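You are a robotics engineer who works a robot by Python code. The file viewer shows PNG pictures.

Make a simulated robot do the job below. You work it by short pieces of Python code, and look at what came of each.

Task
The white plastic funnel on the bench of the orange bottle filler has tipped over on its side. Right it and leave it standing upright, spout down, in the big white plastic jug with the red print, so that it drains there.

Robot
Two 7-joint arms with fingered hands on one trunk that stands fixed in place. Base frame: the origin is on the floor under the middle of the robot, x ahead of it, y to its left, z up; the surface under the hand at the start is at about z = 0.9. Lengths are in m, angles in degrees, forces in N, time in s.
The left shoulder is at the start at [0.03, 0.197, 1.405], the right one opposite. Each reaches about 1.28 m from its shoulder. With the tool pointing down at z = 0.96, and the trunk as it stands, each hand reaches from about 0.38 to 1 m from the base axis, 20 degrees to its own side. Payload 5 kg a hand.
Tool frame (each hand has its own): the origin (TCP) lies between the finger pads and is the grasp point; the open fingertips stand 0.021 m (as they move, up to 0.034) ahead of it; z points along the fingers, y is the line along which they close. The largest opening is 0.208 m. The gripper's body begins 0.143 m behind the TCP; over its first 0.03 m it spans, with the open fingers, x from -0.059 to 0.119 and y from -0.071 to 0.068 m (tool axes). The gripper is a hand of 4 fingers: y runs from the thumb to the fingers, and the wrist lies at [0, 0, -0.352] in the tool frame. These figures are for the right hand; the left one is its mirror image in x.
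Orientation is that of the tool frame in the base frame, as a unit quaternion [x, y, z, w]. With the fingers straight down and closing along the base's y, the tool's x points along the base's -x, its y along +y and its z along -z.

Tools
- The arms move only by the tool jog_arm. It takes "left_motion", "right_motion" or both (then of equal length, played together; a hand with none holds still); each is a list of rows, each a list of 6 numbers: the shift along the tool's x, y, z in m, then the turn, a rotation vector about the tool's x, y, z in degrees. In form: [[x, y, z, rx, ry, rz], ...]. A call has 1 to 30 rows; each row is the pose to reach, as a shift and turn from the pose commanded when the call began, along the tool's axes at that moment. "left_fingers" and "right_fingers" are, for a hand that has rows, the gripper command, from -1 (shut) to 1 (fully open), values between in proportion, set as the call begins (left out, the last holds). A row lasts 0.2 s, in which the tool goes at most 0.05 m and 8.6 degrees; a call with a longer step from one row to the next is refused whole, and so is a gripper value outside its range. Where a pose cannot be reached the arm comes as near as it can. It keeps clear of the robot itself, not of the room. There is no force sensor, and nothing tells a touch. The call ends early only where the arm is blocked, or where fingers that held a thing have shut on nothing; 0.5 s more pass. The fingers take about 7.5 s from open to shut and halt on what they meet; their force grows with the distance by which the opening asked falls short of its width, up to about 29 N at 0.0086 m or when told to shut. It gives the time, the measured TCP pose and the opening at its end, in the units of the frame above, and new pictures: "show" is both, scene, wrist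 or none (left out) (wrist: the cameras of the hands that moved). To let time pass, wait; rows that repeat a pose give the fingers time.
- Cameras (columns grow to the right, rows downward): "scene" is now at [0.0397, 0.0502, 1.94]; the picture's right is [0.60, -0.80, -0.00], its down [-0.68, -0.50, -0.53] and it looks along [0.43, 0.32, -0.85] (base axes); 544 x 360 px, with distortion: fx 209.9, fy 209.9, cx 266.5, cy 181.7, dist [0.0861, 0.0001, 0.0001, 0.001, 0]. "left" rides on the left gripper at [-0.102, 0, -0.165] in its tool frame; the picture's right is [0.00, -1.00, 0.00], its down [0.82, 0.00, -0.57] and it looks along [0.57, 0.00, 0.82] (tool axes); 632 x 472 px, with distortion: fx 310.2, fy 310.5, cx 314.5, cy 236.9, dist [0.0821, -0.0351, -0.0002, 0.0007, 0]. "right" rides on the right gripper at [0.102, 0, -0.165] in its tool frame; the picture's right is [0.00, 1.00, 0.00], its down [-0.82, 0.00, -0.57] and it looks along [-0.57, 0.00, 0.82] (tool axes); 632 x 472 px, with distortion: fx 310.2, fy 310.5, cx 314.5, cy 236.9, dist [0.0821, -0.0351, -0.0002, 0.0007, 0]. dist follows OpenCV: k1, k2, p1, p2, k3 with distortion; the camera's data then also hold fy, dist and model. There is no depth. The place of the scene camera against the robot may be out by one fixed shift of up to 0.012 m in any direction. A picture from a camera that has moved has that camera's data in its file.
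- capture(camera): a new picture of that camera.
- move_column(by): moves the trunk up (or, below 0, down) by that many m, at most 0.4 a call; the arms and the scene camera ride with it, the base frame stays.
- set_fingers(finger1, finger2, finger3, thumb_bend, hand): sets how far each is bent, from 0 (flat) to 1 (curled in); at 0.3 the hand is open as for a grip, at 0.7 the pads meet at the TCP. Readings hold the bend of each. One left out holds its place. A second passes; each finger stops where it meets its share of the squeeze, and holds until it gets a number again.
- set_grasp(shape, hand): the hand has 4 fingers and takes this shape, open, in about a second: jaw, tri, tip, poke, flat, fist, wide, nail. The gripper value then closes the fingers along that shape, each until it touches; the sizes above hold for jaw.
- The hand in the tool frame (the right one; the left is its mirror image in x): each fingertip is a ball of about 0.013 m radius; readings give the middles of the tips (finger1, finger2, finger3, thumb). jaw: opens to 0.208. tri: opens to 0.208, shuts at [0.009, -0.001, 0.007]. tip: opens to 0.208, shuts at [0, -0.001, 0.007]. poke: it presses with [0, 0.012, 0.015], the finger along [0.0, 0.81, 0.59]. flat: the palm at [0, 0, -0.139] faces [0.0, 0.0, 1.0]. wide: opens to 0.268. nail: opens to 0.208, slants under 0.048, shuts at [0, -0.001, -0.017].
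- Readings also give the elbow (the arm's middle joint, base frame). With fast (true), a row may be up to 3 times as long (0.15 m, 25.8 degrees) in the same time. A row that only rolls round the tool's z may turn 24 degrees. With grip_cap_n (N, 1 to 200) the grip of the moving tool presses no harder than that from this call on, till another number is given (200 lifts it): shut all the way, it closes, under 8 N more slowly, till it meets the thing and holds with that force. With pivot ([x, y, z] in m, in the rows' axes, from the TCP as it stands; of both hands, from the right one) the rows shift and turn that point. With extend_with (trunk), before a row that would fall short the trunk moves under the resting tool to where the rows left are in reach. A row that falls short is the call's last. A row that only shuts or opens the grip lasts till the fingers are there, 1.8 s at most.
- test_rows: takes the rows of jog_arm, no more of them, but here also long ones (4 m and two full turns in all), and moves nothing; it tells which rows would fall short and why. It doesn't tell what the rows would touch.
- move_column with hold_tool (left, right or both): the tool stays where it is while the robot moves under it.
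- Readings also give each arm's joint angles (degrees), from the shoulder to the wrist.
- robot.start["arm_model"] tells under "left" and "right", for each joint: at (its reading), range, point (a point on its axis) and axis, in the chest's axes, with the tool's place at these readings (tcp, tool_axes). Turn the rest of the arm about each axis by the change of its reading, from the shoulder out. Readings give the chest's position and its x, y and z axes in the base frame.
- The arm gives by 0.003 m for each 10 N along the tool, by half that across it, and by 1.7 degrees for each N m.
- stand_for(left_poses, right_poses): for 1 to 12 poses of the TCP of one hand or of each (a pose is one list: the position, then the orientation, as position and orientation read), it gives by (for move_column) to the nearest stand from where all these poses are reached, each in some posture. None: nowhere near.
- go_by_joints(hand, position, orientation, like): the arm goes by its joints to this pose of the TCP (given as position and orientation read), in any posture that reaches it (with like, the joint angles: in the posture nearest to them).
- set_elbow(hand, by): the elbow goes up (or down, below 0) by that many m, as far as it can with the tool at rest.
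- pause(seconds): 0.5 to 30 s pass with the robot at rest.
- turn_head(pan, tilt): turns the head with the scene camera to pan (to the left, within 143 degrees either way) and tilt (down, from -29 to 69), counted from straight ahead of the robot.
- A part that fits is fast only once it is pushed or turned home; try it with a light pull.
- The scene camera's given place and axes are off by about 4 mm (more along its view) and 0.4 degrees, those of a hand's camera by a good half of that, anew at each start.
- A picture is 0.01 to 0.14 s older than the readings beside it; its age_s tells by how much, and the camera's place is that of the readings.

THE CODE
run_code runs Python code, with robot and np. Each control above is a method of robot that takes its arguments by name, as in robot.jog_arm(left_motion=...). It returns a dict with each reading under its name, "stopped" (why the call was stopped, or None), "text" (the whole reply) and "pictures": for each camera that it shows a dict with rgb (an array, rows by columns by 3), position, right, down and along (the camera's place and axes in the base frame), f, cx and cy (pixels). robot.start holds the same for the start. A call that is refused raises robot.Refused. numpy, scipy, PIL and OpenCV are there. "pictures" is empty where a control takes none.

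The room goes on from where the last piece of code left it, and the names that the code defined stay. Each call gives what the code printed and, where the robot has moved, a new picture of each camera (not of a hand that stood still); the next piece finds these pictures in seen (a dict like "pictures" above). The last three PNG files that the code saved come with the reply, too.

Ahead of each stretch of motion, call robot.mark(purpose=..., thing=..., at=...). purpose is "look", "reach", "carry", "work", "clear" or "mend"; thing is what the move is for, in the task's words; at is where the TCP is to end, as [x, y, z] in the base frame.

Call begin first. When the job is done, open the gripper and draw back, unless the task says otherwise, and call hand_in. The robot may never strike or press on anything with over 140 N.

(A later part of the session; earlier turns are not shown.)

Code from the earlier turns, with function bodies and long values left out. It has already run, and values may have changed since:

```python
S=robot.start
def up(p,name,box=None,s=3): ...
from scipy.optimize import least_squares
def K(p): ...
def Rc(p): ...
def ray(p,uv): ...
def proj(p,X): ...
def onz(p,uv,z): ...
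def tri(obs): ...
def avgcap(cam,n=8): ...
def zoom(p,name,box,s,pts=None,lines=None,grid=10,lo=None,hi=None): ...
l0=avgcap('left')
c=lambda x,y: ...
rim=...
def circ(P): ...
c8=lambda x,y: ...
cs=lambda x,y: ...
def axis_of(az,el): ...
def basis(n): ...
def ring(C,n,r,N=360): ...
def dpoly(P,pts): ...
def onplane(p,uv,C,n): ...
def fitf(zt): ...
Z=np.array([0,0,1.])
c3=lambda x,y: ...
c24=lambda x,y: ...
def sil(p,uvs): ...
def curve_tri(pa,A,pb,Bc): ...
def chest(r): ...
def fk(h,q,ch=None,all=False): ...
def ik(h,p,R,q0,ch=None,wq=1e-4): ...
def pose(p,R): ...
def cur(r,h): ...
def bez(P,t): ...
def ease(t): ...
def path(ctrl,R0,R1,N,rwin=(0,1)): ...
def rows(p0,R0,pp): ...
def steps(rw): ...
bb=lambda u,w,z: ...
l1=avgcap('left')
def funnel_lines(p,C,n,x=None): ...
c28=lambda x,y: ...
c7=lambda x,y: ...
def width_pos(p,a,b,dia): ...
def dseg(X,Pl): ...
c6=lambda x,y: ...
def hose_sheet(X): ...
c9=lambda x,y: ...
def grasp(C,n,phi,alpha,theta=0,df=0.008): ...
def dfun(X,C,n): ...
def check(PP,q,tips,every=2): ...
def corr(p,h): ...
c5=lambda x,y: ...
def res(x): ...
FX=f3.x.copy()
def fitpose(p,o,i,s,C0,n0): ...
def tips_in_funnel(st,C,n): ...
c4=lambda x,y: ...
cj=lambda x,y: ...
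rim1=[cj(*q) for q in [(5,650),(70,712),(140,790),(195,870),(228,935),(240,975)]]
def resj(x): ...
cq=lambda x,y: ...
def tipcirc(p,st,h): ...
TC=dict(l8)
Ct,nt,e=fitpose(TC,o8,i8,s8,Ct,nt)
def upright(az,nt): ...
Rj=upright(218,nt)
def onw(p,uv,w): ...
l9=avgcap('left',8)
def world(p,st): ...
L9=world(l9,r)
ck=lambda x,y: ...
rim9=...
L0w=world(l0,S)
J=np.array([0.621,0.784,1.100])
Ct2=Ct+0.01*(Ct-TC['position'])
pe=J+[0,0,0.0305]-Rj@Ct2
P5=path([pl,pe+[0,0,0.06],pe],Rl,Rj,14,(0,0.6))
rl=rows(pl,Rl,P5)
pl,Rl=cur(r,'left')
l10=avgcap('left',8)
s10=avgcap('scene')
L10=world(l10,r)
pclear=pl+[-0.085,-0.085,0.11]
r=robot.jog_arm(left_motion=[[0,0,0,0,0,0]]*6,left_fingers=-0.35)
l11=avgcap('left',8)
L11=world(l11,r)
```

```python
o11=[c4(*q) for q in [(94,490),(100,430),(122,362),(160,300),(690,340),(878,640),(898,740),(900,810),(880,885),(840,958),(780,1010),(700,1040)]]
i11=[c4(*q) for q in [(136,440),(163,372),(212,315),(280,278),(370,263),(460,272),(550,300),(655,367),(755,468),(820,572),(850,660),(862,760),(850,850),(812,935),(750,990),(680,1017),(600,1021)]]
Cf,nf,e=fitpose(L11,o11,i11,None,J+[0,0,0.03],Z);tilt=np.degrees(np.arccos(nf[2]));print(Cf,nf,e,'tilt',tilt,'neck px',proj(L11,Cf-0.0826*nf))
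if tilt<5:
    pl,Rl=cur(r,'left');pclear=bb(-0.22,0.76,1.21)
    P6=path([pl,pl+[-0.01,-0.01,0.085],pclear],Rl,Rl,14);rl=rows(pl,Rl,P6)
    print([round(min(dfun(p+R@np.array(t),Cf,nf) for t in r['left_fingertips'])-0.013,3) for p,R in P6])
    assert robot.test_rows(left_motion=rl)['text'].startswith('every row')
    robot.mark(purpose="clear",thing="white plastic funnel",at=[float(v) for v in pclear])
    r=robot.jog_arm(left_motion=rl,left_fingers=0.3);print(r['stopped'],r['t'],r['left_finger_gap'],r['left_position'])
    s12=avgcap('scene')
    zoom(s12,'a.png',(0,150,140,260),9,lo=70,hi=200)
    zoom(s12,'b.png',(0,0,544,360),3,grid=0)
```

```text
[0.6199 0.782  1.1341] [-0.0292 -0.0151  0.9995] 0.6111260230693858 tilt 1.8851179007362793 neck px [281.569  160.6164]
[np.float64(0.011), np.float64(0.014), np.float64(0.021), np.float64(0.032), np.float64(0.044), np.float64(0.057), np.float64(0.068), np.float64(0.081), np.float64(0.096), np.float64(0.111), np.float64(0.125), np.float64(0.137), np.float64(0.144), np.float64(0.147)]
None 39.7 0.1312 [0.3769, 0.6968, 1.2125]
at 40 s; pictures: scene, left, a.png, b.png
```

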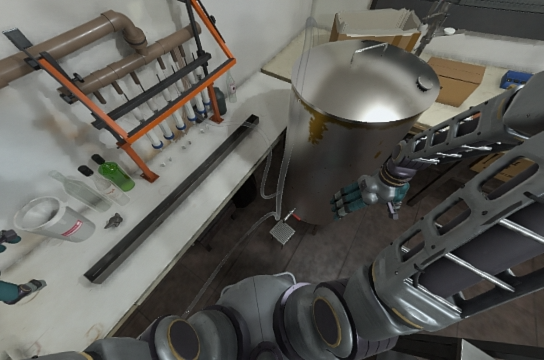

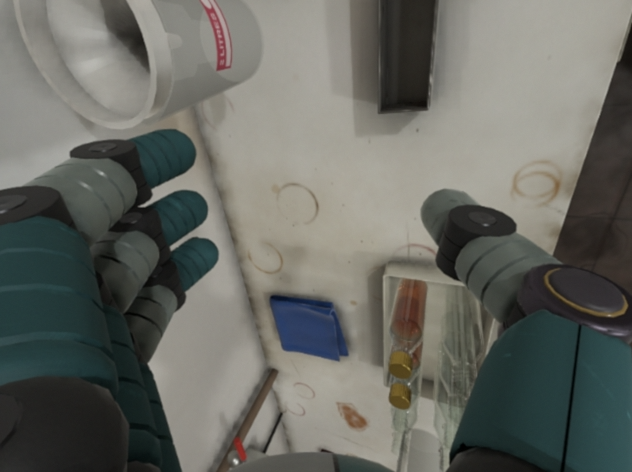

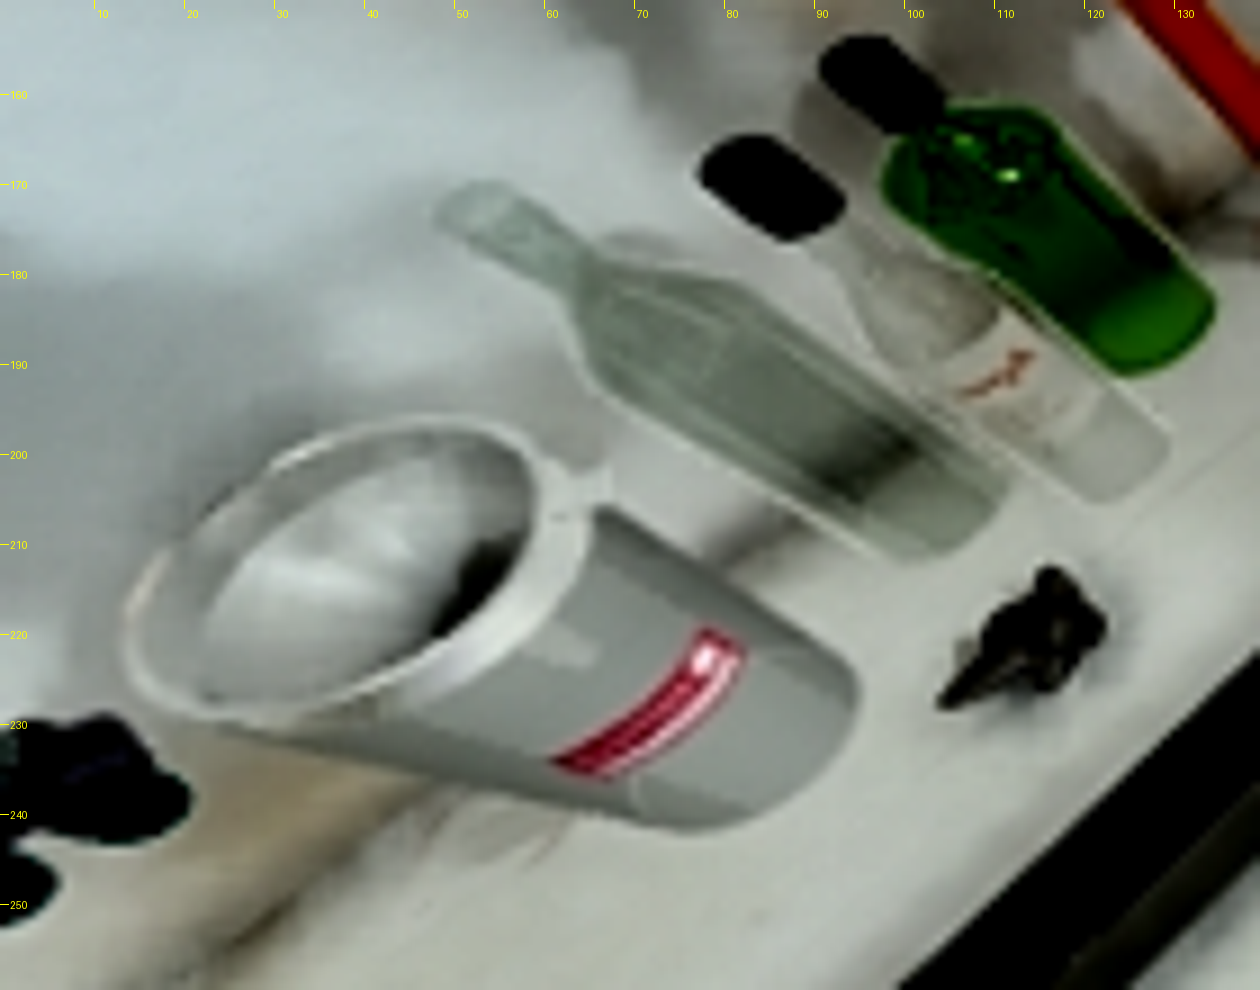

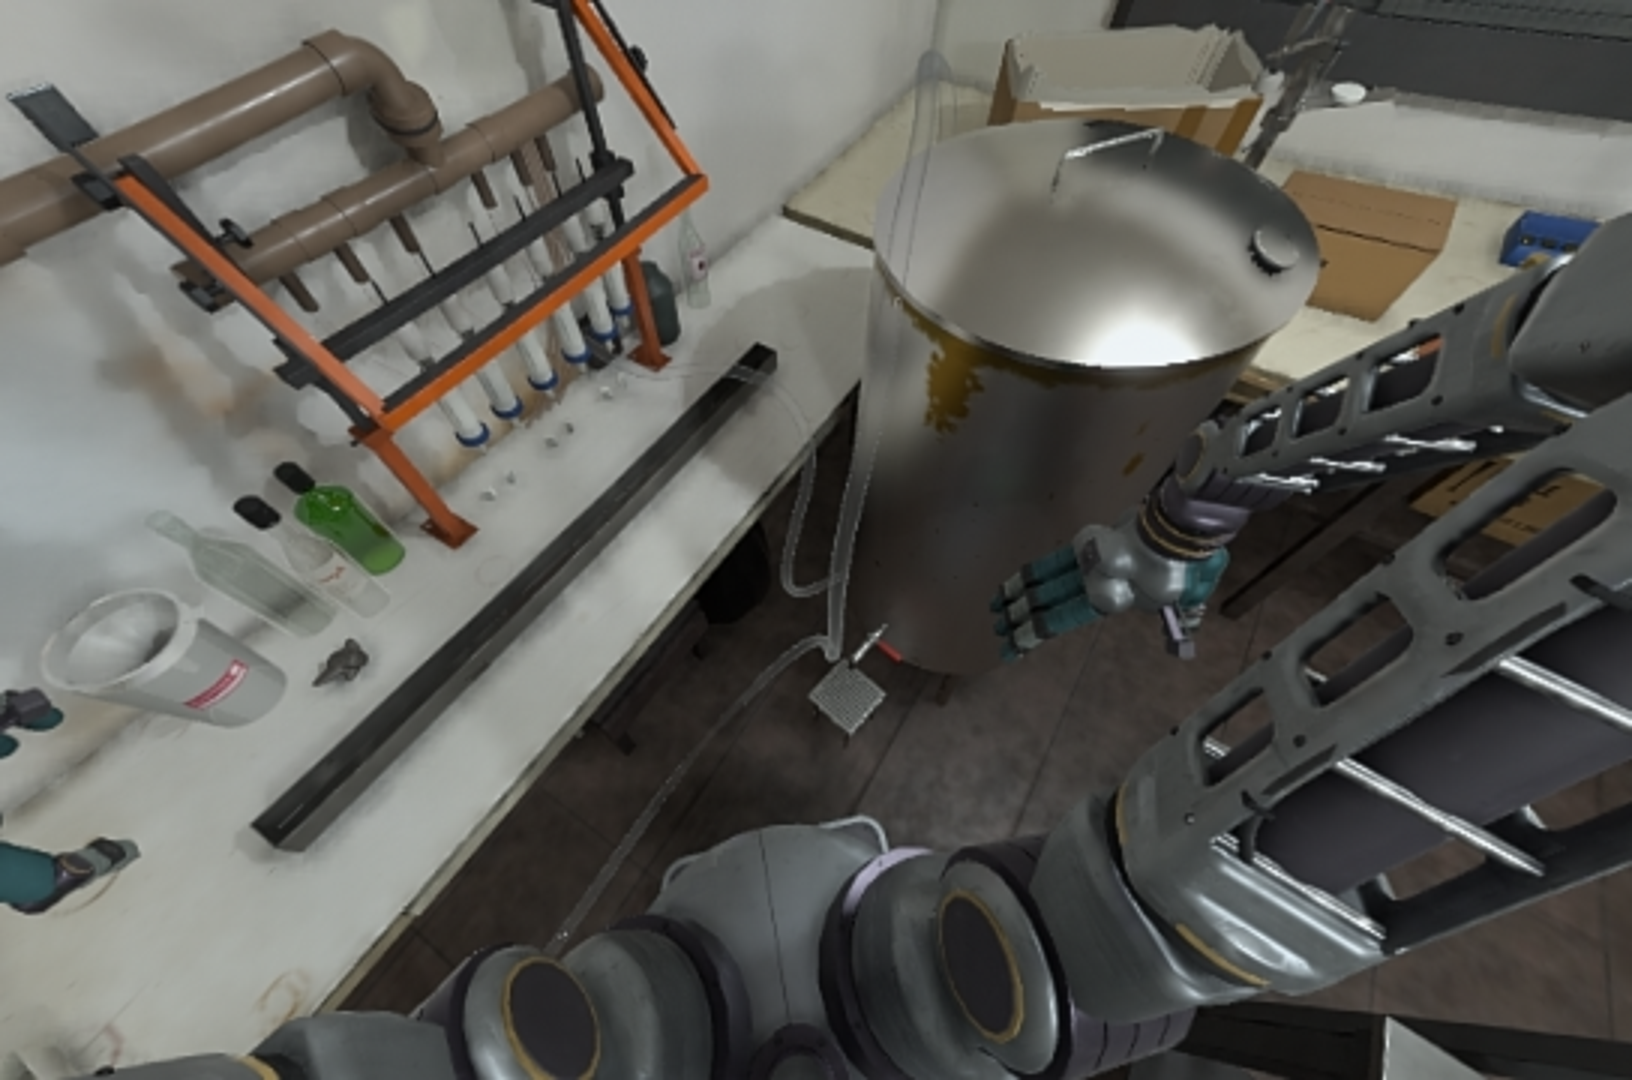

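Request:
hand_in()

```text
Handed in.
```

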